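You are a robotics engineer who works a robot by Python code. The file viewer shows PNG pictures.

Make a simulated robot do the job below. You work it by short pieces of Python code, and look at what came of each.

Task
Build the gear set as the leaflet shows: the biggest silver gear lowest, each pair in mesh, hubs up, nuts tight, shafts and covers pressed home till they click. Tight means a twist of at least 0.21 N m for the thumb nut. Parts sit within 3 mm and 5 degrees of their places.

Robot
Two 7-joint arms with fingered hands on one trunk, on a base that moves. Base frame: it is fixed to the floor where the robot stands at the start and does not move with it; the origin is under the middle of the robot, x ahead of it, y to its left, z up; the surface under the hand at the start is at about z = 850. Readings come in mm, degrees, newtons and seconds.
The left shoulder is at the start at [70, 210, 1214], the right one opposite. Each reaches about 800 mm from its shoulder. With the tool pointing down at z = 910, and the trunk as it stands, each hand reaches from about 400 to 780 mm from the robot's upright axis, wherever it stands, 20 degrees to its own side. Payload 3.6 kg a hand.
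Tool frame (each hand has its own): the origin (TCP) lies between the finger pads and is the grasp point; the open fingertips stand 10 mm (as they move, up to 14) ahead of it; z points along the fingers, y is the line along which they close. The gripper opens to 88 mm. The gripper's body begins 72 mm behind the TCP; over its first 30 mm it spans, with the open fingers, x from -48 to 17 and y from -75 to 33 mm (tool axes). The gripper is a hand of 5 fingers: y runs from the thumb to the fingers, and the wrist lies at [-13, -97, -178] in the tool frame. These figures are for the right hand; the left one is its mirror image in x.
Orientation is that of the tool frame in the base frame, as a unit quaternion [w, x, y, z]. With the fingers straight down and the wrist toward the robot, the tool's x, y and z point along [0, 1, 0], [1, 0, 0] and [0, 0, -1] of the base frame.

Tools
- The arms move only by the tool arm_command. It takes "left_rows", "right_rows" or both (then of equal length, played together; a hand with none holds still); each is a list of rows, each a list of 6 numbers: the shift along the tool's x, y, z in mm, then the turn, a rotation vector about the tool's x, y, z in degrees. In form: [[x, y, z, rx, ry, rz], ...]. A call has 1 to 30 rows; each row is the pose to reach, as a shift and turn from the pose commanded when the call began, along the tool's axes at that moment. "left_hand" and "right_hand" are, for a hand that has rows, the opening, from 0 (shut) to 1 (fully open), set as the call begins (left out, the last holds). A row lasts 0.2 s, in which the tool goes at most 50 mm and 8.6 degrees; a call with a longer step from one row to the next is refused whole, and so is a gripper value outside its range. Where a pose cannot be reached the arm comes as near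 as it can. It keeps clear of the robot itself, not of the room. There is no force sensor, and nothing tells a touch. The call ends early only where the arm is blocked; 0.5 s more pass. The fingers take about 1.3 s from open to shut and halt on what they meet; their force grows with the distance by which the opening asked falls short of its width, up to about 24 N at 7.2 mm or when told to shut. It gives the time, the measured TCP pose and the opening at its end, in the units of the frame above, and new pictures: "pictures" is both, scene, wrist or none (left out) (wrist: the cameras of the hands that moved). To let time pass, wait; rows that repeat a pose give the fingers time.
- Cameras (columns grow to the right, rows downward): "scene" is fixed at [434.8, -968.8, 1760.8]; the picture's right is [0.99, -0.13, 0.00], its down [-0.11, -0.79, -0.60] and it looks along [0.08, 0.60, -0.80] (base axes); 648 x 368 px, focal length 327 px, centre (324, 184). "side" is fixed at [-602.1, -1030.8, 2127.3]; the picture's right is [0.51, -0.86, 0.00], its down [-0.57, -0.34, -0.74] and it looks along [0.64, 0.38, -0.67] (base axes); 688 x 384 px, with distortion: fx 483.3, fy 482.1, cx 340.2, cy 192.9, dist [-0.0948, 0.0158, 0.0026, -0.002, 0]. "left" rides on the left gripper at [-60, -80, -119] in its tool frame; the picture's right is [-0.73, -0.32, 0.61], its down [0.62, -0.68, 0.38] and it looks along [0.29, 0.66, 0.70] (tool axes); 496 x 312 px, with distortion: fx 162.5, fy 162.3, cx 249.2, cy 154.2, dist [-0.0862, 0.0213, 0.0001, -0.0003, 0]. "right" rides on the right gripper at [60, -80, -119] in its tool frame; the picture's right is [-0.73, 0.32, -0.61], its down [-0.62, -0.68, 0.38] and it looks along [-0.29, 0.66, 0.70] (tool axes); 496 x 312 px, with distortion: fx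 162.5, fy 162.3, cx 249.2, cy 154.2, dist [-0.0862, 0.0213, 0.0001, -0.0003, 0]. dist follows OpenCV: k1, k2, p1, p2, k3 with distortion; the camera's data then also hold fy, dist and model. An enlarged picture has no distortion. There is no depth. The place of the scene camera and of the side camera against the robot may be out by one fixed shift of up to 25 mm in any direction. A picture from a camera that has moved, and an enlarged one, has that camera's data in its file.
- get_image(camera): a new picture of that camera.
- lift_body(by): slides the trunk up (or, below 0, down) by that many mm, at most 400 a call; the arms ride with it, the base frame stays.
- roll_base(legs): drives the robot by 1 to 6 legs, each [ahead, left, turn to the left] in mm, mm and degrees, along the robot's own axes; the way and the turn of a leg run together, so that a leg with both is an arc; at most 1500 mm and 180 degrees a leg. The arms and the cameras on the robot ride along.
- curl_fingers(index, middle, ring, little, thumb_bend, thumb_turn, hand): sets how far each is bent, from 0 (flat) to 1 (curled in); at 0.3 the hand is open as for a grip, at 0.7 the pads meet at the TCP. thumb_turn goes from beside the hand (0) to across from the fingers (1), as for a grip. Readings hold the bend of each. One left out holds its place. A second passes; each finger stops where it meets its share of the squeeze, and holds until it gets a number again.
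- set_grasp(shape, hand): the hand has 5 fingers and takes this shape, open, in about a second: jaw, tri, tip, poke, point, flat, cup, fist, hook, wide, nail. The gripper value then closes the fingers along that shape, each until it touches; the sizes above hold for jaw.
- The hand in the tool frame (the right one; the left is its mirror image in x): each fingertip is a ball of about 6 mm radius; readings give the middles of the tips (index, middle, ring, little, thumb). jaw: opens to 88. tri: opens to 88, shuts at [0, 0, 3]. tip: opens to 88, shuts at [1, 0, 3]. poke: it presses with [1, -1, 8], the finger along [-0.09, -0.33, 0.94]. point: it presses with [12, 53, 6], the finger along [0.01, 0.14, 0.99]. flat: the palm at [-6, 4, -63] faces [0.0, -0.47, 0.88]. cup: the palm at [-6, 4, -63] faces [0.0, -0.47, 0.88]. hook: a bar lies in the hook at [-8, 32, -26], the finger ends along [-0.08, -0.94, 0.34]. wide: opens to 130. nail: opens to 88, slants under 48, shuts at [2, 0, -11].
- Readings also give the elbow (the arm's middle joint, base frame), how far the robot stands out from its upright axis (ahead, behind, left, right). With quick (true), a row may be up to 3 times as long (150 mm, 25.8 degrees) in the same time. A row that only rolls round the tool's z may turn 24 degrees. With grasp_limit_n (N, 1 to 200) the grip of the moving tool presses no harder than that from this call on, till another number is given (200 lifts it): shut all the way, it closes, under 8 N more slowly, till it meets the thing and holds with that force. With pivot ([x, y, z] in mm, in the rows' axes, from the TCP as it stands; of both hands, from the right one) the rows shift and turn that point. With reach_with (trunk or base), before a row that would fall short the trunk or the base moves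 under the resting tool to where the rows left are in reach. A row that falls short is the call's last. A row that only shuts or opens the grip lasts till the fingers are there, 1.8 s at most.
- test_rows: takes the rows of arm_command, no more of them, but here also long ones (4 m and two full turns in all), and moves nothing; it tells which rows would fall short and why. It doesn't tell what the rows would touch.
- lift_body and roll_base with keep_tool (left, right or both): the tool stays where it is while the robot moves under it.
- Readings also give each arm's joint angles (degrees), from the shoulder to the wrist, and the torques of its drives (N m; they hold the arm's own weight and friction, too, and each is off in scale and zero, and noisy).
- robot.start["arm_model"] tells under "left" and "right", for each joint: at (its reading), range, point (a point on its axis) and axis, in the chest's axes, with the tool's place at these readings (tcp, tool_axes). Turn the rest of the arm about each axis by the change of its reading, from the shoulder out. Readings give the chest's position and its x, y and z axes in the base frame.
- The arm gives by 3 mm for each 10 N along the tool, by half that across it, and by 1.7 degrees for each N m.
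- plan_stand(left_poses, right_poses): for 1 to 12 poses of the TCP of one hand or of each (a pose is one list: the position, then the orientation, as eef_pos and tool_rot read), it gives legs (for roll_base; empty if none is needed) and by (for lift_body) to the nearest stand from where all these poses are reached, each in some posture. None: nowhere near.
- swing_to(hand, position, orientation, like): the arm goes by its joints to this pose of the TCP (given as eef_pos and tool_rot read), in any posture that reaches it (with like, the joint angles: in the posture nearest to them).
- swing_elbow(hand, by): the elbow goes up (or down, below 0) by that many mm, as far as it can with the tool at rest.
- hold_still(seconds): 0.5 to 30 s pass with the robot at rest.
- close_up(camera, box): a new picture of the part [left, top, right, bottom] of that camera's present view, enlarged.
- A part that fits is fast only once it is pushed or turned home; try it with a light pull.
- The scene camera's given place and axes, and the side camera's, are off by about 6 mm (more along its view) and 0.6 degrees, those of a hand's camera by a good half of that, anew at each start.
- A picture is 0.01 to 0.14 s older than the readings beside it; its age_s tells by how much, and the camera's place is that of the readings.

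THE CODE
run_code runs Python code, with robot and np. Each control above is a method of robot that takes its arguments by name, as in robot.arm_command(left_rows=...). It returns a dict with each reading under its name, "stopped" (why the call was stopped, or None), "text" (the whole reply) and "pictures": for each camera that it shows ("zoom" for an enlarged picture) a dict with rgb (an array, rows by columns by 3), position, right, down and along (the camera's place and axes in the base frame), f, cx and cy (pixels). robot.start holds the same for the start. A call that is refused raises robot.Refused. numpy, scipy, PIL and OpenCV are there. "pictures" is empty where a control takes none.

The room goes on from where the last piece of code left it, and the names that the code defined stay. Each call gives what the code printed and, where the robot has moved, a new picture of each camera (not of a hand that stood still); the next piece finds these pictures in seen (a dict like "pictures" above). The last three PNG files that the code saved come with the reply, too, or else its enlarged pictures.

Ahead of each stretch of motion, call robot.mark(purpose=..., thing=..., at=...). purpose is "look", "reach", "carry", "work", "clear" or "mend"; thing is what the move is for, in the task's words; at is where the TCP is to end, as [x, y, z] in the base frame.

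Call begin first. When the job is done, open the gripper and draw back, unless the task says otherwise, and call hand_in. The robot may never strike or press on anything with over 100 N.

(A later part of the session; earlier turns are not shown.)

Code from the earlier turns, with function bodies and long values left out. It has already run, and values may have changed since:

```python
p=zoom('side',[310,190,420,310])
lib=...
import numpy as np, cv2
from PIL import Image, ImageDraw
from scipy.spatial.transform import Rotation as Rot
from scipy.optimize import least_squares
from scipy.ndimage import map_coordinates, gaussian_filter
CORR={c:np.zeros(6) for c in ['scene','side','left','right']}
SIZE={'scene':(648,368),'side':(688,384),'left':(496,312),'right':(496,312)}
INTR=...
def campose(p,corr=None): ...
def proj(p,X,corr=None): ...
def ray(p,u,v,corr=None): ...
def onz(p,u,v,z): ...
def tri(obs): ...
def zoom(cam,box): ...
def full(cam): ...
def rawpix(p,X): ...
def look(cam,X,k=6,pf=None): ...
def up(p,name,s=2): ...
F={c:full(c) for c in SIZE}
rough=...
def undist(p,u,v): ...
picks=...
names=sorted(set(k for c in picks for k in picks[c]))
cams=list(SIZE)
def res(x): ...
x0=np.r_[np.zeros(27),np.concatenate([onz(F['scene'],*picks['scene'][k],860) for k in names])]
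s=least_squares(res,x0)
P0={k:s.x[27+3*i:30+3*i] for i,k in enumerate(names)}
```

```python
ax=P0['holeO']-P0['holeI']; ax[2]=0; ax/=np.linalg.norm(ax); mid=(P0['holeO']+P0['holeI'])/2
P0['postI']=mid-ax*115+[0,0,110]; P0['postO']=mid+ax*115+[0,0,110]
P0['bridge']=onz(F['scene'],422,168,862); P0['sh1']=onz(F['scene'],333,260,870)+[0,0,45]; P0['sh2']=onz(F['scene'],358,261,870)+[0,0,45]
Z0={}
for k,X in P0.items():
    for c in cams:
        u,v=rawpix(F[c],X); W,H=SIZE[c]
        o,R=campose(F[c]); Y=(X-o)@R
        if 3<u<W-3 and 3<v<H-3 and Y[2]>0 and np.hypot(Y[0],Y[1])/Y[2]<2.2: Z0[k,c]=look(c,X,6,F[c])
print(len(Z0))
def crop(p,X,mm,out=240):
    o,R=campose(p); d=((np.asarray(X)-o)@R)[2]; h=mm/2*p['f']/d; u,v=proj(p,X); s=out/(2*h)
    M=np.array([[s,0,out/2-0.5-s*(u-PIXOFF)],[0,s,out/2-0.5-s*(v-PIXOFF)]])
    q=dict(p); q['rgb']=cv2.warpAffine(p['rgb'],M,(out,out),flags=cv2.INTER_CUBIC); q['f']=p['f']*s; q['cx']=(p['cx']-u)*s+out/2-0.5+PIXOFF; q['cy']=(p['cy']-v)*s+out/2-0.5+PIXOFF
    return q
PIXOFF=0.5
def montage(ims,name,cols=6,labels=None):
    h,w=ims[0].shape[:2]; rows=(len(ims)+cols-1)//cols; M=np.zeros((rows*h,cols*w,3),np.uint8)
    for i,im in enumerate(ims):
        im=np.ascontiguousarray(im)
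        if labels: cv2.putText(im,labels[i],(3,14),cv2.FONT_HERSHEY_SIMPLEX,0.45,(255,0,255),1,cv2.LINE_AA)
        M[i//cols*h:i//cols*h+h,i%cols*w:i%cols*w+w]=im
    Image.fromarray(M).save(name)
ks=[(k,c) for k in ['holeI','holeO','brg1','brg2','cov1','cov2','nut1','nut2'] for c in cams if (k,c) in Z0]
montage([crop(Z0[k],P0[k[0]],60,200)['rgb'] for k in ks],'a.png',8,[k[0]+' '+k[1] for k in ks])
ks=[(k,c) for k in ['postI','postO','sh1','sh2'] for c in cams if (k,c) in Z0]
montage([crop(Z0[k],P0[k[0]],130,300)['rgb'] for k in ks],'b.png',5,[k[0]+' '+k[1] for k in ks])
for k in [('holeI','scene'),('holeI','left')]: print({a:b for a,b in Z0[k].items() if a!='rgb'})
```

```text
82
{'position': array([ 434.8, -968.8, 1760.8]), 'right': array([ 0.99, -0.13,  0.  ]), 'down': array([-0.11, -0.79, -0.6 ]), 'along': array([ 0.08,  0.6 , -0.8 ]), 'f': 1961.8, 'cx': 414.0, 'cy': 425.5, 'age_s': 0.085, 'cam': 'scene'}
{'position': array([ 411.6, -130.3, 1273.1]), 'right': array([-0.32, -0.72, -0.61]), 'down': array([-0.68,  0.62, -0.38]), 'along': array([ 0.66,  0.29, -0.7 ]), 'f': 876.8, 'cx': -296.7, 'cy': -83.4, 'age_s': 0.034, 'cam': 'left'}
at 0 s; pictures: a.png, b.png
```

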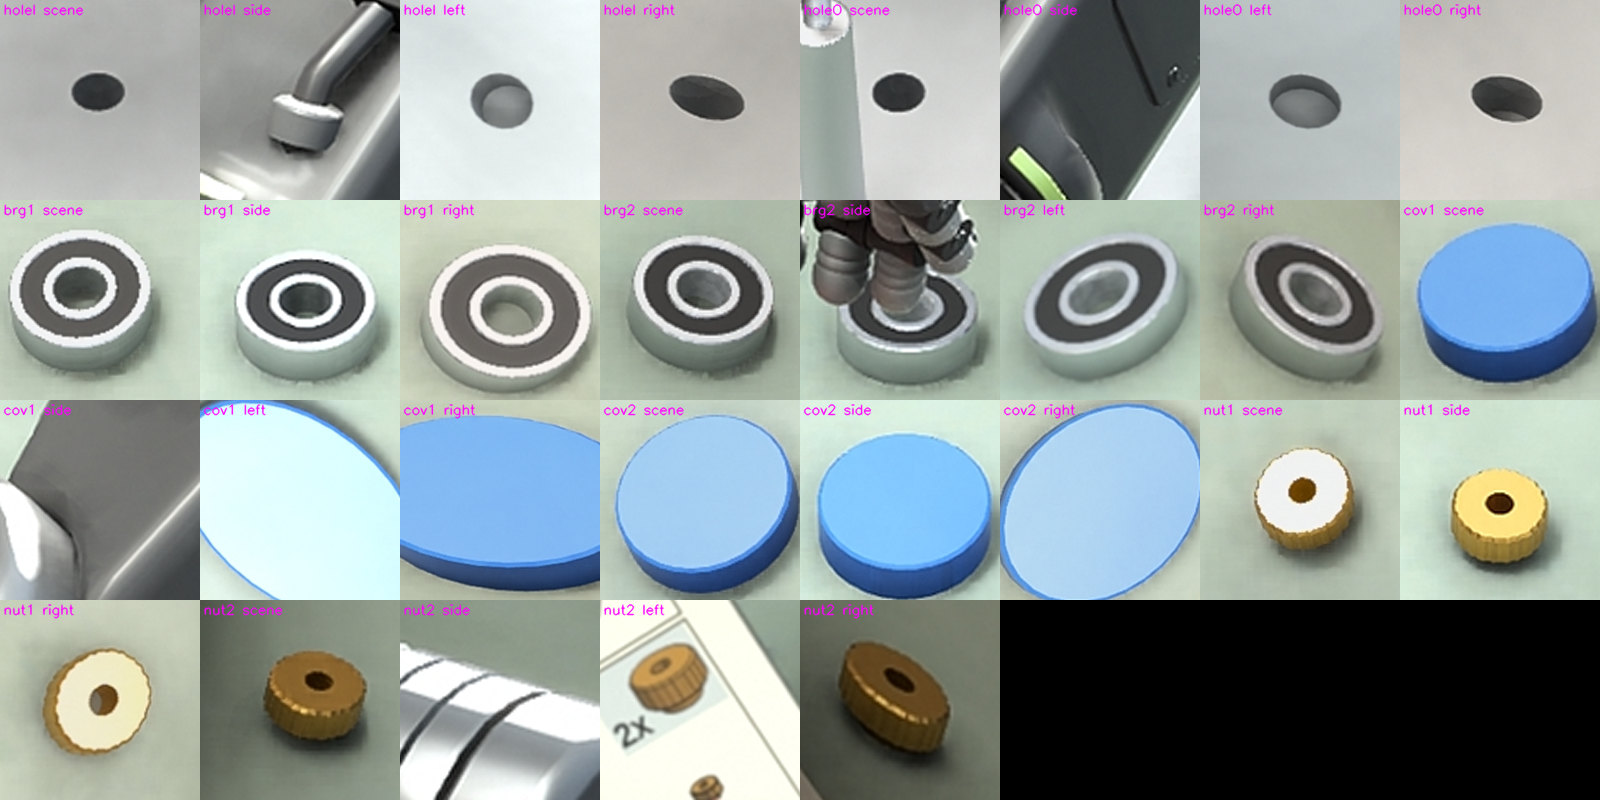

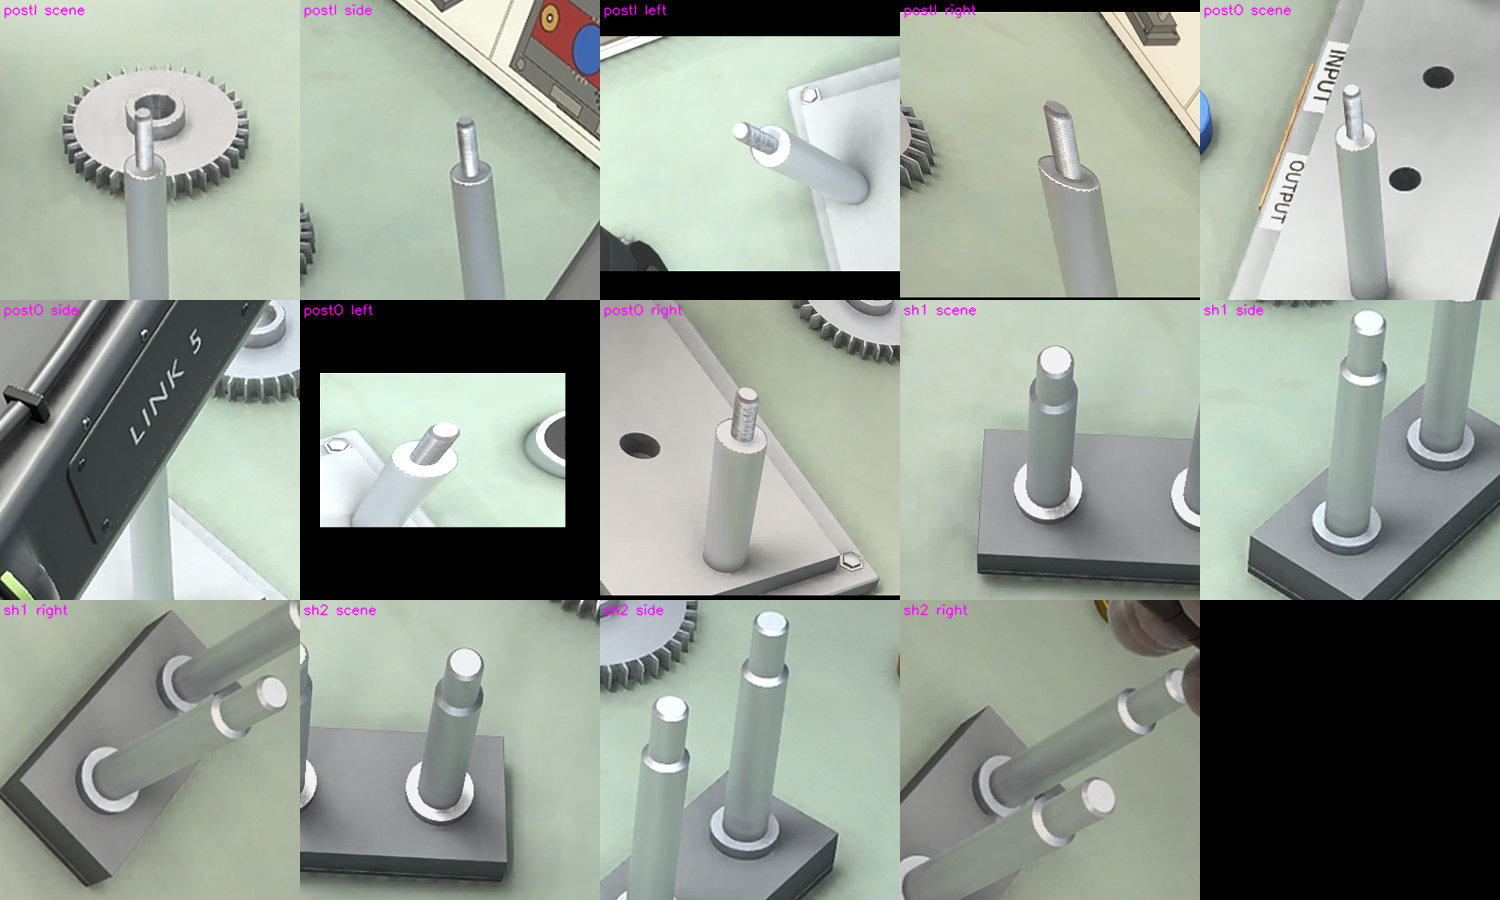

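```python
lib2=r'''
PIXOFF=0.5
def samp(p,X,sig=0.0):
    uv=proj(p,X)-PIXOFF; im=p['rgb'].astype(float)
    if sig: im=gaussian_filter(im,(sig,sig,0))
    return np.stack([map_coordinates(im[...,i],[uv[...,1],uv[...,0]],order=1,cval=np.nan) for i in range(3)],-1)
def fitcirc(p,X0,r0,ws=(2.5,1.2,0.8),sign=0,angs=None,fixr=False,ch=None):
    X=np.array(X0,float); r=r0
    a=np.radians(np.arange(0,360,4) if angs is None else np.asarray(angs)); D=np.stack([np.cos(a),np.sin(a),0*a],-1)
    for w in ws:
        t=np.arange(-w-0.3,w+0.31,0.05); S=samp(p,X+D[:,None,:]*(r+t)[None,:,None],0.6)
        G=gaussian_filter(S,(0,4,0),order=(0,1,0))
        if ch is not None: g=G@np.array(ch,float)
        else: g=np.linalg.norm(G,axis=-1) if sign==0 else sign*G.mean(-1)
        ok=~np.isnan(g).any(1); g=np.nan_to_num(g); g[:,:6]=-1e9; g[:,-6:]=-1e9
        i=g.argmax(1); ok&=(i>6)&(i<len(t)-7); E=(X+D*(r+t[i])[:,None])[ok]
        if len(E)<6: return X,r,9.,0
        f=lambda q: np.hypot(E[:,0]-q[0],E[:,1]-q[1])-(r0 if fixr else q[2])
        s=least_squares(f,[X[0],X[1],r],loss='cauchy',f_scale=0.2); X[:2]=s.x[:2]; r=r0 if fixr else s.x[2]
    e=np.abs(s.fun); return X,r,float(np.median(e)),float((e<0.35).sum()/len(a))
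def circ(X,r,n=72):
    a=np.linspace(0,2*np.pi,n+1); return np.asarray(X)+r*np.stack([np.cos(a),np.sin(a),0*a],-1)
def drawc(q,pts,col=(255,0,0),dots=False):
    q['rgb']=np.ascontiguousarray(q['rgb']); uv=(proj(q,pts)-PIXOFF)
    if dots:
        for u,v in uv.reshape(-1,2): cv2.circle(q['rgb'],(int(u*16),int(v*16)),int(16*dots),col,-1,cv2.LINE_AA,4)
    else: cv2.polylines(q['rgb'],[(uv*16).astype(np.int32)],False,col,1,cv2.LINE_AA,4)
    return q
def crop(p,X,mm,out=240):
    o,R=campose(p); d=((np.asarray(X)-o)@R)[2]; h=mm/2*p['f']/d; u,v=proj(p,X); s=out/(2*h)
    M=np.array([[s,0,out/2-0.5-s*(u-PIXOFF)],[0,s,out/2-0.5-s*(v-PIXOFF)]])
    q=dict(p); q['rgb']=cv2.warpAffine(p['rgb'],M,(out,out),flags=cv2.INTER_CUBIC); q['f']=p['f']*s; q['cx']=(p['cx']-u)*s+out/2; q['cy']=(p['cy']-v)*s+out/2
    return q
def montage(ims,name,cols=6,labels=None):
    ims=[i['rgb'] if isinstance(i,dict) else i for i in ims]
    h=max(i.shape[0] for i in ims); w=max(i.shape[1] for i in ims); cols=min(cols,len(ims)); rows=(len(ims)+cols-1)//cols; M=np.zeros((rows*h,cols*w,3),np.uint8)
    for i,im in enumerate(ims):
        im=im.copy()
        if labels: cv2.putText(im,labels[i],(3,14),cv2.FONT_HERSHEY_SIMPLEX,0.45,(255,0,255),1,cv2.LINE_AA)
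        M[i//cols*h:i//cols*h+im.shape[0],i%cols*w:i%cols*w+im.shape[1]]=im
    Image.fromarray(M).save(name)
def ortho(p,X,mm,out=300):
    # top view in plane z=X[2]; up = +x, left = +y
    t=(np.arange(out)+0.5-out/2)*mm/out; G=np.zeros((out,out,3))+np.asarray(X,float); G[...,0]-=t[:,None]; G[...,1]-=t[None,:]
    uv=(proj(p,G)-PIXOFF).astype(np.float32); return cv2.remap(p['rgb'],uv[...,0],uv[...,1],cv2.INTER_CUBIC)
'''
open('lib2.py','w').write(lib2)
ini={('holeI','scene'):(98,92),('holeI','left'):(102,100),('holeI','right'):(107,97),('holeO','scene'):(99,92),('holeO','left'):(105,101),('holeO','right'):(107,99),
('brg1','scene'):(80,88),('brg1','side'):(106,100),('brg1','right'):(110,111),('brg2','scene'):(103,89),('brg2','left'):(103,98),('brg2','right'):(112,96),
('cov1','scene'):(105,86),('cov1','left'):(100,100),('cov1','right'):(100,92),('cov2','scene'):(104,93),('cov2','side'):(104,100),('cov2','right'):(105,100),
('nut1','scene'):(103,90),('nut1','side'):(100,103),('nut1','right'):(103,100),('nut2','scene'):(118,81),('nut2','right'):(100,80)}
OBS={}
for k,uv in ini.items():
    q=crop(Z0[k],P0[k[0]],60,200); z={'ho':876,'br':862,'co':864,'nu':866}[k[0][:2]]; OBS[k]=onz(q,*uv,z)
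exec(lib2)
ims=[];lab=[];PT={}
for k,X in OBS.items():
    r0,sg,ch={'ho':(7.5,1,None),'br':(18,1,None),'co':(25,0,[1,1,-2]),'nu':(4,1,None)}[k[0][:2]]
    if k[0][:2]=='co':
        # far half of the outline only + top face edge
        X,r,e,fr=fitcirc(Z0[k],X,r0,ws=(3,1.5,0.8),sign=-1)
    else: X,r,e,fr=fitcirc(Z0[k],X,r0,sign=sg,ws=(2,1,0.7))
    print(k,X,round(r,2),round(e,2),round(fr,2)); PT[k]=proj(Z0[k],X)
    ims.append(drawc(crop(Z0[k],X,r*3.5,200),circ(X,r,24),dots=1)); lab.append(' '.join(k))
montage(ims,'a.png',8,lab)
ks=[(k,c) for k in ['sil_A','sil_B','sil_big','sil_D','blk_16','blk_20','blk_23','blk_26','sp1','sp2'] for c in cams if (k,c) in Z0]
CR={k:crop(Z0[k],P0[k[0]],50,200) for k in ks}
montage([CR[k] for k in ks],'b.png',8,[k[0]+' '+k[1] for k in ks])
```

```text
('holeI', 'scene') [ 504.1  -119.14  876.  ] 7.81 0.09 1.0
('holeI', 'left') [ 503.78 -122.12  876.  ] 8.06 0.05 1.0
('holeI', 'right') [ 506.08 -122.57  876.  ] 7.94 0.05 1.0
('holeO', 'scene') [ 480.54 -185.71  876.  ] 7.83 0.05 1.0
('holeO', 'left') [ 479.79 -189.46  876.  ] 8.09 0.05 1.0
('holeO', 'right') [ 482.39 -189.51  876.  ] 7.96 0.05 1.0
('brg1', 'scene') [ 444.02 -365.31  862.  ] 17.64 0.1 0.97
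('brg1', 'side') [ 438.82 -369.84  862.  ] 17.51 0.16 0.88
('brg1', 'right') [ 442.99 -366.75  862.  ] 17.84 0.05 1.0
('brg2', 'scene') [ 762.27 -279.08  862.  ] 17.68 0.1 0.83
('brg2', 'left') [ 759.04 -275.98  862.  ] 17.36 0.22 0.78
('brg2', 'right') [ 761.12 -280.68  862.  ] 17.55 0.26 0.7
('cov1', 'scene') [ 361.47 -115.43  864.  ] 25.17 0.17 0.84
('cov1', 'left') [ 359.43 -109.63  864.  ] 25.16 0.05 1.0
('cov1', 'right') [ 359.41 -115.28  864.  ] 25.52 0.1 0.82
('cov2', 'scene') [ 263.42 -490.24  864.  ] 24.95 0.07 1.0
('cov2', 'side') [ 258.07 -494.12  864.  ] 25.15 0.16 0.88
('cov2', 'right') [ 261.78 -491.53  864.  ] 25.12 0.05 1.0
('nut1', 'scene') [ 340.53 -539.64  866.  ] 4.09 0.05 1.0
('nut1', 'side') [ 334.94 -542.87  866.  ] 4.21 0.05 1.0
('nut1', 'right') [ 338.8  -540.58  866.  ] 4.23 0.05 1.0
('nut2', 'scene') [930.5  -38.51 866.  ] 4.13 0.1 0.98
('nut2', 'right') [927.1  -39.67 866.  ] 4.11 0.16 0.83
at 0 s; pictures: a.png, b.png
```

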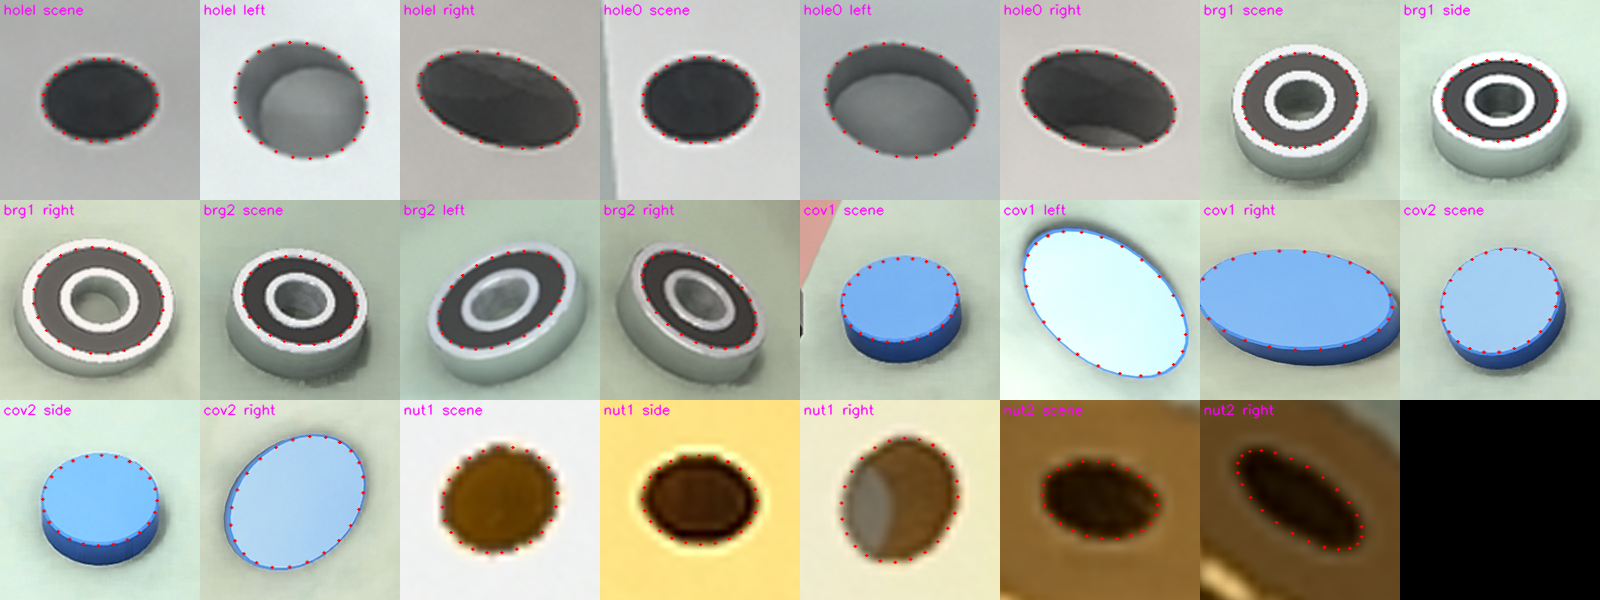

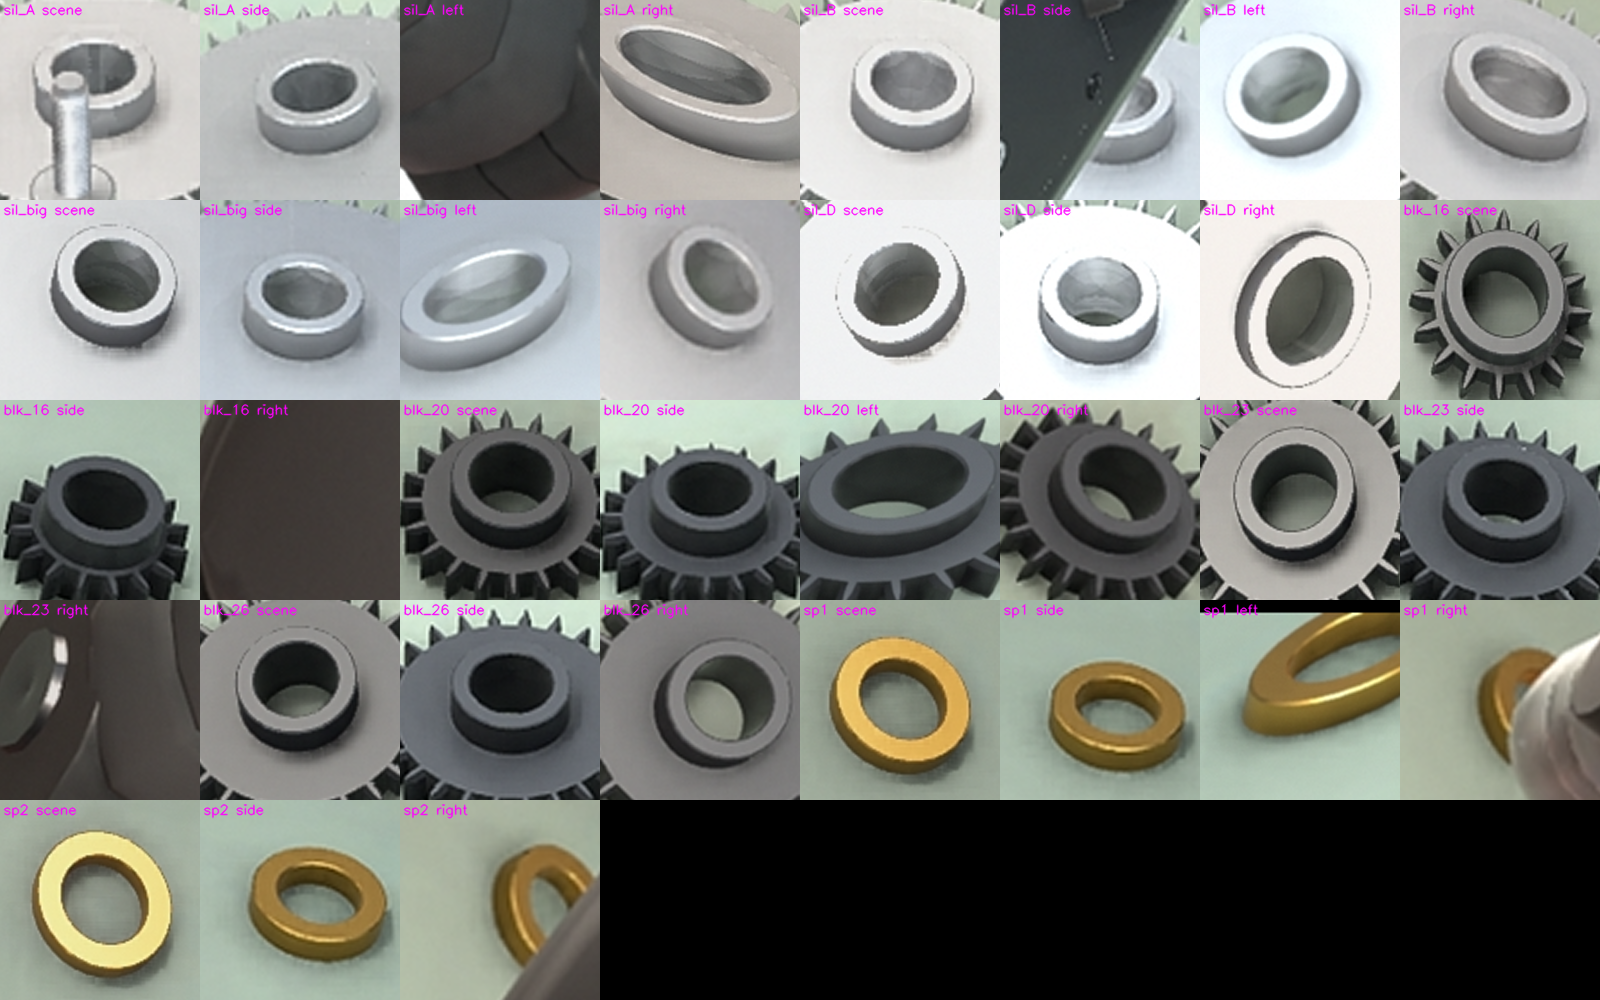

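```python
ini2={('sil_A','scene'):(95,66),('sil_A','side'):(115,86),('sil_A','right'):(93,68),('sil_B','scene'):(113,80),('sil_B','left'):(86,86),('sil_B','right'):(120,83),
('sil_big','scene'):(116,75),('sil_big','side'):(105,93),('sil_big','left'):(85,87),('sil_big','right'):(121,79),('sil_D','scene'):(98,84),('sil_D','side'):(100,91),('sil_D','right'):(110,110),
('blk_16','scene'):(104,90),('blk_16','side'):(104,100),('blk_20','scene'):(112,78),('blk_20','side'):(111,88),('blk_20','left'):(101,81),('blk_20','right'):(123,82),
('blk_23','scene'):(95,87),('blk_23','side'):(104,90),('blk_26','scene'):(96,79),('blk_26','side'):(110,84),('blk_26','right'):(129,97),('sp1','scene'):(102,98),('sp1','side'):(116,100),('sp2','scene'):(105,98),('sp2','side'):(119,93)}
ims=[];lab=[]
for k,uv in ini2.items():
    X=onz(CR[k],*uv,868 if k[0][:2]!='sp' else 856)
    X,r,e,fr=fitcirc(Z0[k],X,10.5,sign=1 if k[0][:2]!='sp' else 0,ws=(1.5,0.9,0.6))
    print(k,X,round(r,2),round(e,2),round(fr,2)); PT[k]=proj(Z0[k],X)
    ims.append(drawc(crop(Z0[k],X,r*3.5,200),circ(X,r,24),dots=1)); lab.append(' '.join(k))
ini3={('postI','scene'):(143,112),('postI','side'):(165,121),('postI','left'):(141,131),('postI','right'):(156,107),('postO','scene'):(151,90),('postO','left'):(146,131),('postO','right'):(148,95),
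('sh1','scene'):(155,60),('sh1','side'):(167,22),('sh1','right'):(271,92),('sh2','scene'):(165,63),('sh2','side'):(171,23)}
for k,uv in ini3.items():
    q=crop(Z0[k],P0[k[0]],130,300); X=onz(q,uv[0]+.5,uv[1]+.5,1005 if k[0][0]=='p' else 990)
    X,r,e,fr=fitcirc(Z0[k],X,3.2 if k[0][0]=='p' else 6,sign=-1 if k[0]!='postI' or k[1]=='left' else 0,ws=(1.0,0.7,0.5))
    print(k,X,round(r,2),round(e,2),round(fr,2)); PT[k]=proj(Z0[k],X)
    ims.append(drawc(crop(Z0[k],X,r*5,200),circ(X,r,24),dots=1)); lab.append(' '.join(k))
montage(ims,'a.png',8,lab)
```

```text
('sil_A', 'scene') [550.44 127.22 868.  ] 10.35 0.23 0.69
('sil_A', 'side') [545.92 119.61 868.  ] 10.12 0.19 0.81
('sil_A', 'right') [550.36 125.46 868.  ] 10.28 0.1 0.93
('sil_B', 'scene') [ 680.86 -164.76  868.  ] 10.63 0.11 0.88
('sil_B', 'left') [ 679.87 -164.22  868.  ] 10.66 0.05 1.0
('sil_B', 'right') [ 681.08 -166.95  868.  ] 10.64 0.11 0.79
('sil_big', 'scene') [ 711.14 -460.96  868.  ] 10.66 0.05 0.97
('sil_big', 'side') [ 703.75 -466.42  868.  ] 10.32 0.23 0.73
('sil_big', 'left') [ 708.81 -460.87  868.  ] 10.71 0.04 0.72
('sil_big', 'right') [ 711.6  -464.26  868.  ] 10.41 0.21 0.82
('sil_D', 'scene') [ 237.63 -606.69  868.  ] 10.58 0.1 0.93
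('sil_D', 'side') [ 236.72 -609.32  868.  ] 10.59 0.05 1.0
('sil_D', 'right') [ 236.6  -611.05  868.  ] 10.79 0.05 0.93
('blk_16', 'scene') [ 562.24 -763.6   868.  ] 10.8 0.05 1.0
('blk_16', 'side') [ 556.69 -766.18  868.  ] 10.28 0.15 0.92
('blk_20', 'scene') [ 573.31 -387.54  868.  ] 10.62 0.1 0.94
('blk_20', 'side') [ 568.11 -392.81  868.  ] 10.27 0.15 0.87
('blk_20', 'left') [ 571.19 -387.16  868.  ] 10.74 0.15 0.76
('blk_20', 'right') [ 573.33 -390.37  868.  ] 10.62 0.11 0.81
('blk_23', 'scene') [ 396.53 -683.82  868.  ] 10.76 0.05 1.0
('blk_23', 'side') [ 393.23 -686.57  868.  ] 10.39 0.11 0.88
('blk_26', 'scene') [ 429.09 -474.76  868.  ] 10.68 0.1 1.0
('blk_26', 'side') [ 425.52 -479.07  868.  ] 10.34 0.1 0.88
('blk_26', 'right') [ 428.83 -478.16  868.  ] 10.97 0.05 1.0
('sp1', 'scene') [ 759.94 -619.62  856.  ] 10.71 0.05 1.0
('sp1', 'side') [ 750.2  -623.51  856.  ] 10.25 0.14 0.76
('sp2', 'scene') [ 681.43 -751.54  856.  ] 10.71 0.05 1.0
('sp2', 'side') [ 672.55 -754.41  856.  ] 10.24 0.2 0.72
('postI', 'scene') [ 528.59  -45.54 1005.  ] 3.06 0.09 0.88
('postI', 'side') [ 530.68  -57.49 1005.  ] 4.06 0.17 0.79
('postI', 'left') [ 531.98  -53.04 1005.  ] 3.19 0.05 1.0
('postI', 'right') [ 535.66  -48.4  1005.  ] 3.04 0.05 0.93
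('postO', 'scene') [ 457.41 -246.66 1005.  ] 3.13 0.1 1.0
('postO', 'left') [ 458.07 -260.64 1005.  ] 3.21 0.05 1.0
('postO', 'right') [ 463.49 -252.84 1005.  ] 3.08 0.04 1.0
('sh1', 'scene') [ 524.88 -579.96  990.  ] 6.21 0.05 1.0
('sh1', 'side') [ 527.02 -585.06  990.  ] 6.06 0.08 0.92
('sh1', 'right') [ 531.47 -591.99  990.  ] 6.21 0.06 1.0
('sh2', 'scene') [ 594.75 -593.38  990.  ] 6.17 0.05 1.0
('sh2', 'side') [ 595.7 -598.6  990. ] 6.03 0.08 0.83
at 0 s; pictures: a.png
```

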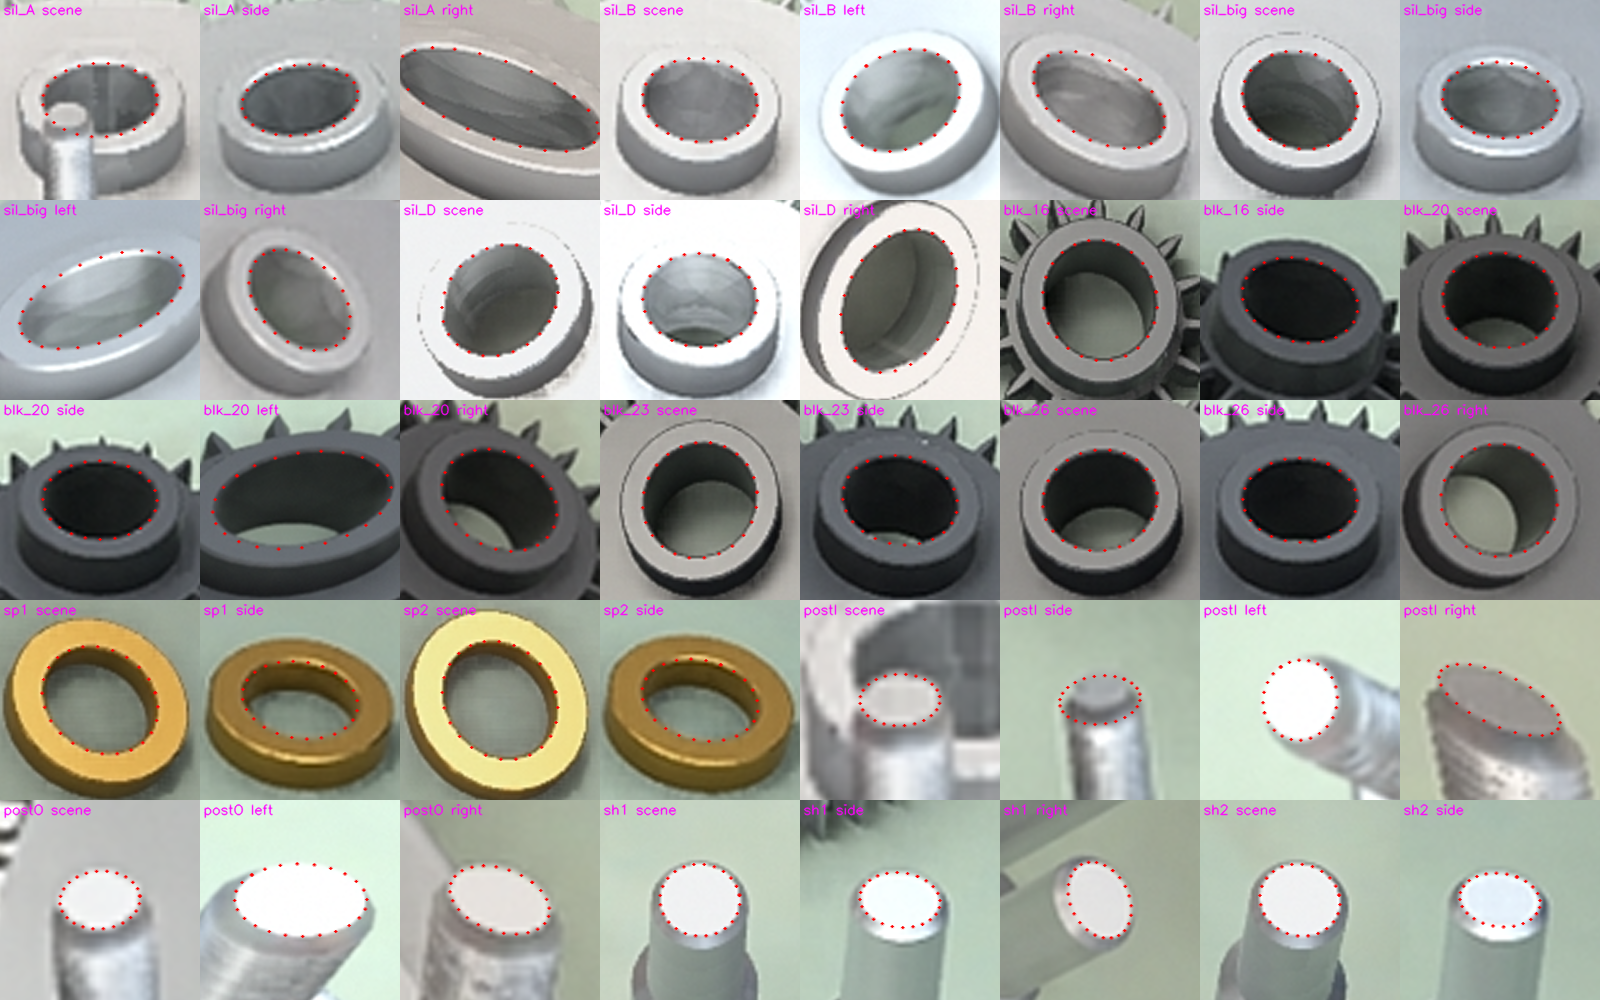

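```python
grp=lambda k: {'ho':'hole','br':'brg','co':'cov','nu':'nut','si':'gear','bl':'gear','sp':'sp','po':'post','sh':'sh'}[k[:2]]
OB=[(k[0],Z0[k],np.array(PT[k]),0.25 if k!=('postI','side') and k!=('cov1','right') else 0.6) for k in PT]
def BA(OB,verbose=True):
    names=sorted(set(o[0] for o in OB)); G=sorted(set(grp(k) for k in names)); n=len(names)
    def unpack(x): return x[:24].reshape(4,6),x[24:27],x[27:27+3*n].reshape(-1,3),x[27+3*n:]
    def res(x,det=False):
        C,S,P,zg=unpack(x); r=[]
        for k,p,uv,sg in OB:
            X=P[names.index(k)]; o,R=campose(p); d=((X-o)@R)[2]
            r+=list((proj(p,X,C[cams.index(p['cam'])])-uv)*d/p['f']/sg)
        if det: return np.array(r).reshape(-1,2)
        for i,c in enumerate(cams):
            R=np.array([F[c]['right'],F[c]['down'],F[c]['along']]).T
            if i<2: r+=list((C[i,:3]-R.T@S)/[3.5,3.5,6])+list(C[i,3:]/0.4)
            else: r+=list(C[i,:3]/[2,2,3])+list(C[i,3:]/0.25)
        r+=list(S/15)
        r+=[(P[i,2]-zg[G.index(grp(k))])/0.1 for i,k in enumerate(names)]
        return np.array(r)
    x0=np.r_[np.concatenate([CORR[c] for c in cams]),[10,0,-8],np.concatenate([tri([(p,*uv) for kk,p,uv,_ in OB if kk==k])[0] for k in names]),np.zeros(len(G))+870]
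    s=least_squares(res,x0,x_scale='jac'); C,S,P,zg=unpack(s.x)
    sd=np.sqrt(np.diag(np.linalg.inv(s.jac.T@s.jac)))
    if verbose:
        print(s.cost,len(s.fun)-len(x0)); print(C,S); print(unpack(sd)[0]); 
        for i,k in enumerate(names): print(k,P[i],unpack(sd)[2][i])
        for o,e in zip(OB,res(s.x,True)):
            if np.abs(e).max()>2: print('res',o[0],o[1]['cam'],e*o[3])
    return C,dict(zip(names,P))
C,P1=BA(OB)
for i,c in enumerate(cams): CORR[c]=C[i].copy()
print(np.linalg.norm(P1['holeI']-P1['holeO']),np.linalg.norm(P1['postI']-P1['postO']),(P1['postI']+P1['postO'])/2,(P1['holeI']+P1['holeO'])/2)
```

```text
13.419740308952756 74
[[ 7.2   4.01 11.27 -0.05  0.13 -0.05]
 [ 1.52  2.76 11.39  0.39  0.2  -0.27]
 [-0.16  0.79 -1.68  0.11 -0.24 -0.09]
 [ 0.55 -0.23  1.55  0.05  0.25  0.18]] [ 6.91  2.04 -9.96]
[[2.74 2.28 3.79 0.05 0.1  0.11]
 [3.61 2.28 6.73 0.05 0.11 0.1 ]
 [1.58 1.52 2.16 0.1  0.11 0.11]
 [1.54 1.57 2.   0.09 0.08 0.1 ]]
blk_16 [ 560.62 -761.52  873.5 ] [2.51 2.69 2.92]
blk_20 [ 572.05 -387.62  873.47] [2.28 1.65 2.91]
blk_23 [ 396.23 -682.22  873.5 ] [2.09 2.36 2.91]
blk_26 [ 428.68 -474.55  873.5 ] [1.96 1.73 2.91]
brg1 [ 443.73 -364.15  865.37] [1.94 1.56 2.94]
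brg2 [ 760.82 -278.03  865.36] [2.93 1.8  2.94]
cov1 [ 361.26 -112.62  865.32] [1.85 1.8  2.95]
cov2 [ 263.61 -488.18  865.36] [1.84 1.76 2.94]
holeI [ 503.22 -124.72  885.64] [2.09 1.8  2.87]
holeO [ 479.86 -190.65  885.64] [2.01 1.65 2.87]
nut1 [ 340.39 -537.18  867.78] [1.89 1.88 2.94]
nut2 [930.04 -35.8  867.79] [3.69 2.49 2.94]
postI [ 526.71  -58.66 1018.64] [2.15 1.96 2.38]
postO [ 456.67 -256.55 1018.64] [1.93 1.52 2.38]
sh1 [ 522.74 -583.35 1002.65] [2.23 2.05 2.47]
sh2 [ 591.4  -596.62 1002.66] [2.43 2.13 2.47]
sil_A [549.99 125.07 873.51] [2.37 2.75 2.91]
sil_B [ 679.26 -165.99  873.53] [2.64 1.85 2.91]
sil_D [ 238.73 -605.57  873.53] [1.93 2.11 2.91]
sil_big [ 708.94 -460.86  873.52] [2.77 1.88 2.92]
sp1 [ 758.15 -617.5   859.1 ] [3.06 2.31 3.1 ]
sp2 [ 679.72 -748.97  859.09] [2.88 2.69 3.1 ]
69.94776123068091 209.92077792197585 [ 491.69 -157.6  1018.64] [ 491.54 -157.68  885.64]
at 0 s; pictures: none, as the robot has not moved
```

```python
gears=['sil_big','sil_A','sil_B','sil_D','blk_16','blk_20','blk_23','blk_26']
ims=[];lab=[]
for k in gears:
    for c in ['scene']:
        p=look(c,P1[k],6,F[c]); Z0[k,c]=p
        X=P1[k].copy(); X[2]=865.5
        ims.append(ortho(p,X,130,400)); lab.append(k)
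montage(ims,'a.png',4,lab)
# elevation view: vertical plane through the axis, facing the camera
def elev(p,X,w,z0,z1,s=5,grid=True):
    o,R=campose(p); d=np.asarray(X[:2])-o[:2]; d/=np.linalg.norm(d); t=np.array([d[1],-d[0],0])
    a=(np.arange(int(w*s))+.5)/s-w/2; z=z1-(np.arange(int((z1-z0)*s))+.5)/s
    G=np.array([X[0],X[1],0])+a[None,:,None]*t+z[:,None,None]*np.array([0,0,1.])
    uv=(proj(p,G)-PIXOFF).astype(np.float32); im=cv2.remap(p['rgb'],uv[...,0],uv[...,1],cv2.INTER_CUBIC)
    if grid:
        for zz in range(int(np.ceil(z0/5)*5),int(z1),5):
            y=int((z1-zz)*s); cv2.line(im,(0,y),(12 if zz%10==0 else 6,y),(255,0,0),1)
            if zz%10==0: cv2.putText(im,str(zz),(14,y+4),cv2.FONT_HERSHEY_SIMPLEX,0.35,(255,0,0),1,cv2.LINE_AA)
        for aa in range(-int(w/2//5*5),int(w/2),5):
            x=int((aa+w/2)*s); cv2.line(im,(x,im.shape[0]),(x,im.shape[0]-(12 if aa%10==0 else 6)),(255,0,0),1)
    return im
ps=look('side',P1['sh1']-[0,0,65],5,F['side'])
pp=look('right',P1['postO']-[0,0,65],4,F['right'])
pq=look('scene',P1['postI']-[0,0,65],5,F['scene'])
montage([elev(ps,P1['sh1'],60,840,1030),elev(ps,P1['sh2'],60,840,1030),elev(pp,P1['postO'],60,840,1030),elev(pq,P1['postI'],60,840,1030)],'b.png',4)
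ims=[elev(Z0[k,c],P1[k],70,830,890,5) for k,c in [('blk_16','side'),('blk_26','side'),('sp2','side'),('brg1','side'),('cov2','side'),('nut1','side'),('nut2','right'),('nut2','scene')]]
montage(ims,'c.png',4)
```

```text
at 0 s; pictures: a.png, b.png, c.png
```

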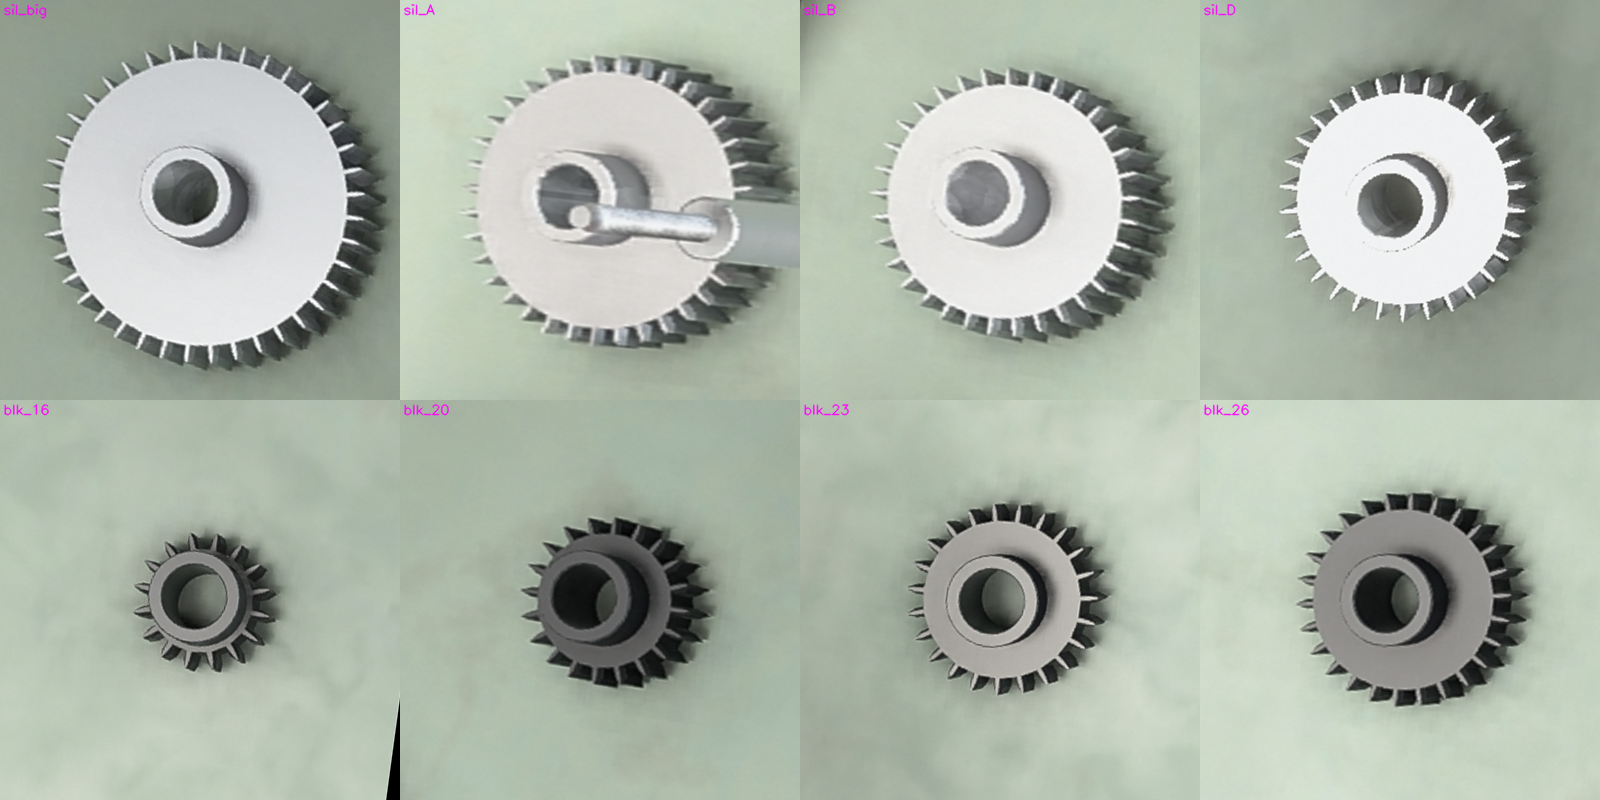

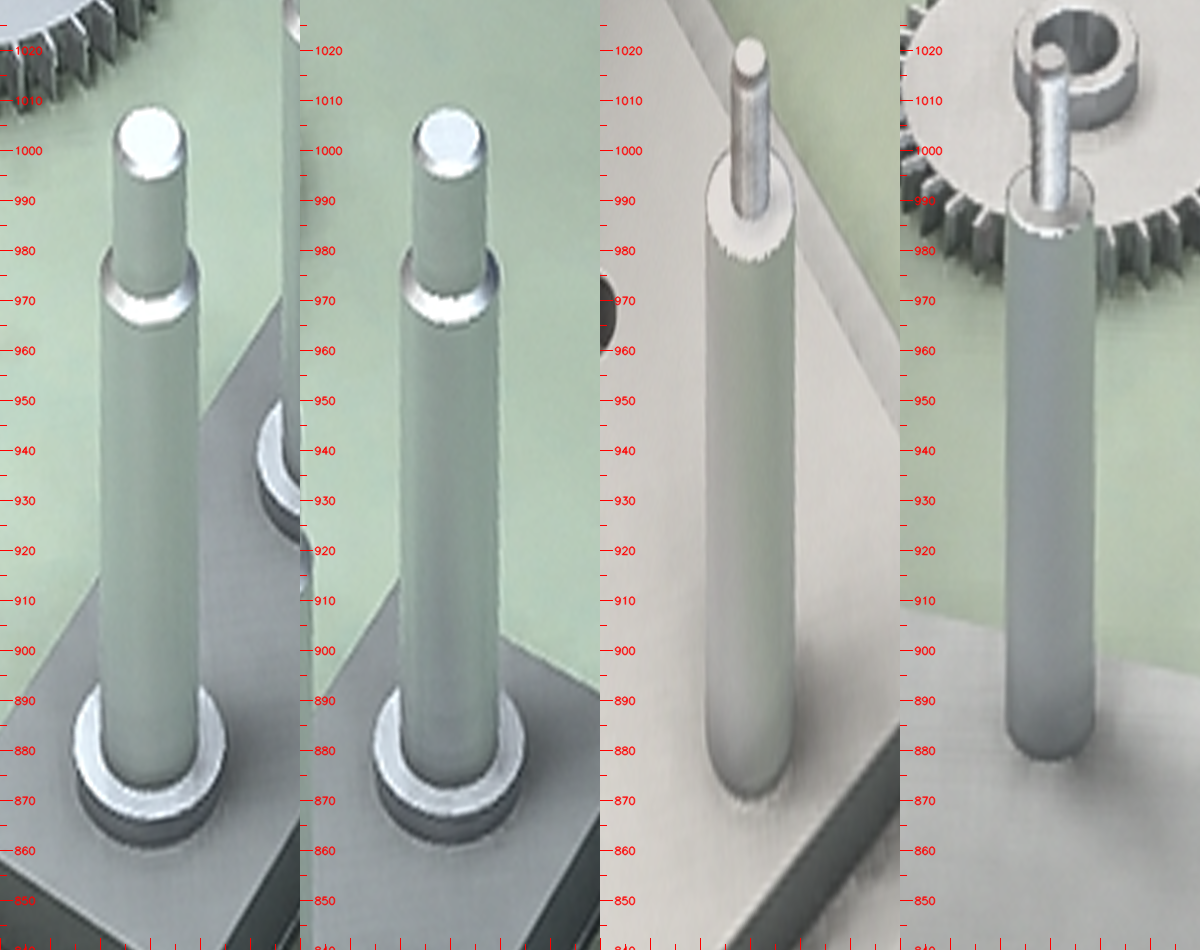

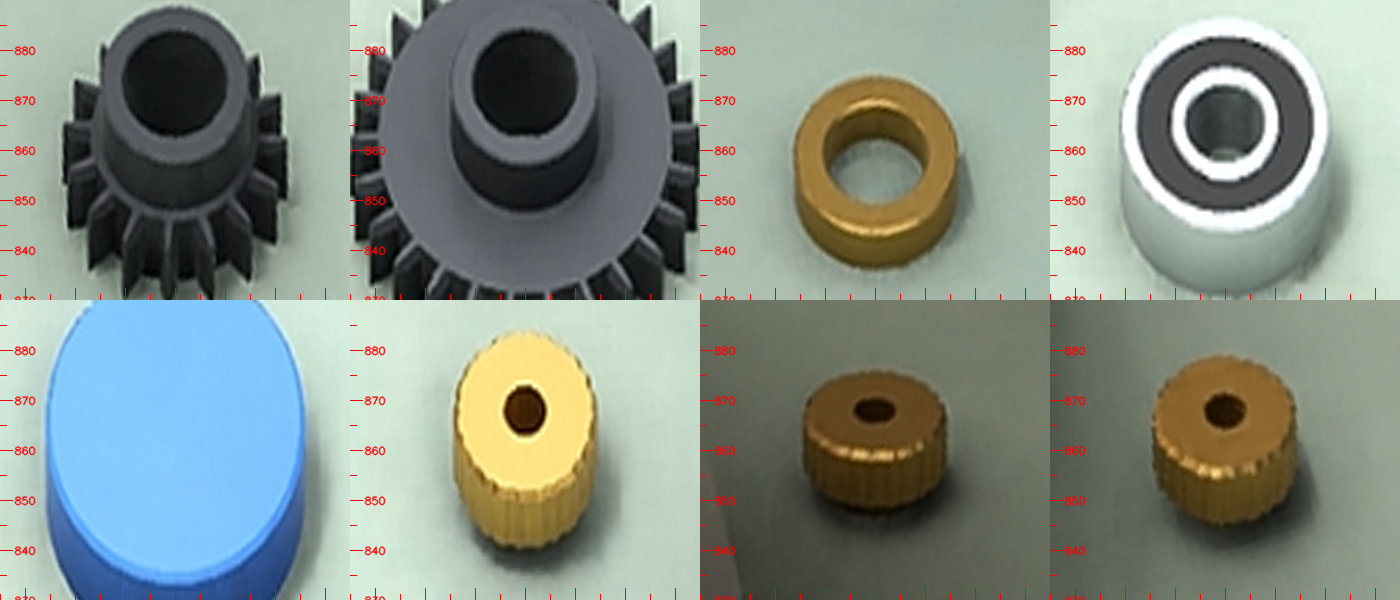

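```python
p=zoom('side',[120,190,460,384]); up(p,'a.png',2)
p=zoom('scene',[100,100,340,368]); up(p,'b.png',2)
montage([Z0['sil_B','left'],Z0['blk_20','left'],Z0['sil_D','right'],Z0['blk_26','right']],'c.png',2)
# tooth counts and phases
def teeth(p,X,z,rr,Ns=range(14,44),angs=None):
    a=np.radians(np.arange(0,360,0.5) if angs is None else angs); Xc=np.array([X[0],X[1],z])
    S=np.nanmean([samp(p,Xc+r*np.stack([np.cos(a),np.sin(a),0*a],-1)).mean(-1) for r in rr],0); S=np.nan_to_num(S-np.nanmean(S))
    out=[(abs((S*np.exp(-1j*N*a)).mean()),N,-np.degrees(np.angle((S*np.exp(-1j*N*a)).mean()))/N) for N in Ns]
    return sorted(out)[::-1]
for k,r0 in zip(gears,[47,42,38,34,17,21,26,29]):
    X,r,e,fr=fitcirc(Z0[k,'scene'],[*P1[k][:2],863.5],r0,sign=0,ws=(1.5,1,0.7))
    print(k,X-P1[k],round(r,1),[(round(a,1),n,round(ph,1)) for a,n,ph in teeth(Z0[k,'scene'],P1[k],863.5,[r0+1.5,r0+2.5])[:3]])
```

```text
sil_big [ -0.04   0.13 -10.02] 46.9 [(np.float64(22.3), 40, np.float64(2.9)), (np.float64(6.5), 39, np.float64(-3.2)), (np.float64(4.9), 41, np.float64(-0.5))]
sil_A [  0.09   0.68 -10.01] 41.9 [(np.float64(14.2), 36, np.float64(4.9)), (np.float64(9.9), 34, np.float64(5.3)), (np.float64(7.2), 35, np.float64(-2.3))]
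sil_B [  0.01   0.27 -10.03] 38.2 [(np.float64(20.0), 33, np.float64(-1.3)), (np.float64(7.9), 31, np.float64(-0.2)), (np.float64(6.3), 32, np.float64(1.8))]
sil_D [ -0.08  -0.02 -10.03] 34.4 [(np.float64(22.9), 30, np.float64(-0.0)), (np.float64(4.5), 29, np.float64(1.1)), (np.float64(4.4), 31, np.float64(-1.9))]
blk_16 [  0.09   0.13 -10.  ] 16.9 [(np.float64(12.9), 15, np.float64(-6.5)), (np.float64(11.0), 32, np.float64(-2.0)), (np.float64(8.7), 16, np.float64(7.5))]
blk_20 [ 0.05 -0.1  -9.97] 21.8 [(np.float64(12.9), 18, np.float64(-7.0)), (np.float64(11.6), 19, np.float64(-2.5)), (np.float64(7.9), 17, np.float64(9.2))]
blk_23 [  0.     0.06 -10.  ] 25.6 [(np.float64(16.7), 23, np.float64(4.5)), (np.float64(15.1), 22, np.float64(-7.9)), (np.float64(6.7), 21, np.float64(3.8))]
blk_26 [  0.05   0.09 -10.  ] 29.4 [(np.float64(15.8), 25, np.float64(-1.2)), (np.float64(14.0), 24, np.float64(-5.1)), (np.float64(12.9), 26, np.float64(-4.5))]
at 0 s; pictures: a.png, b.png, c.png
```

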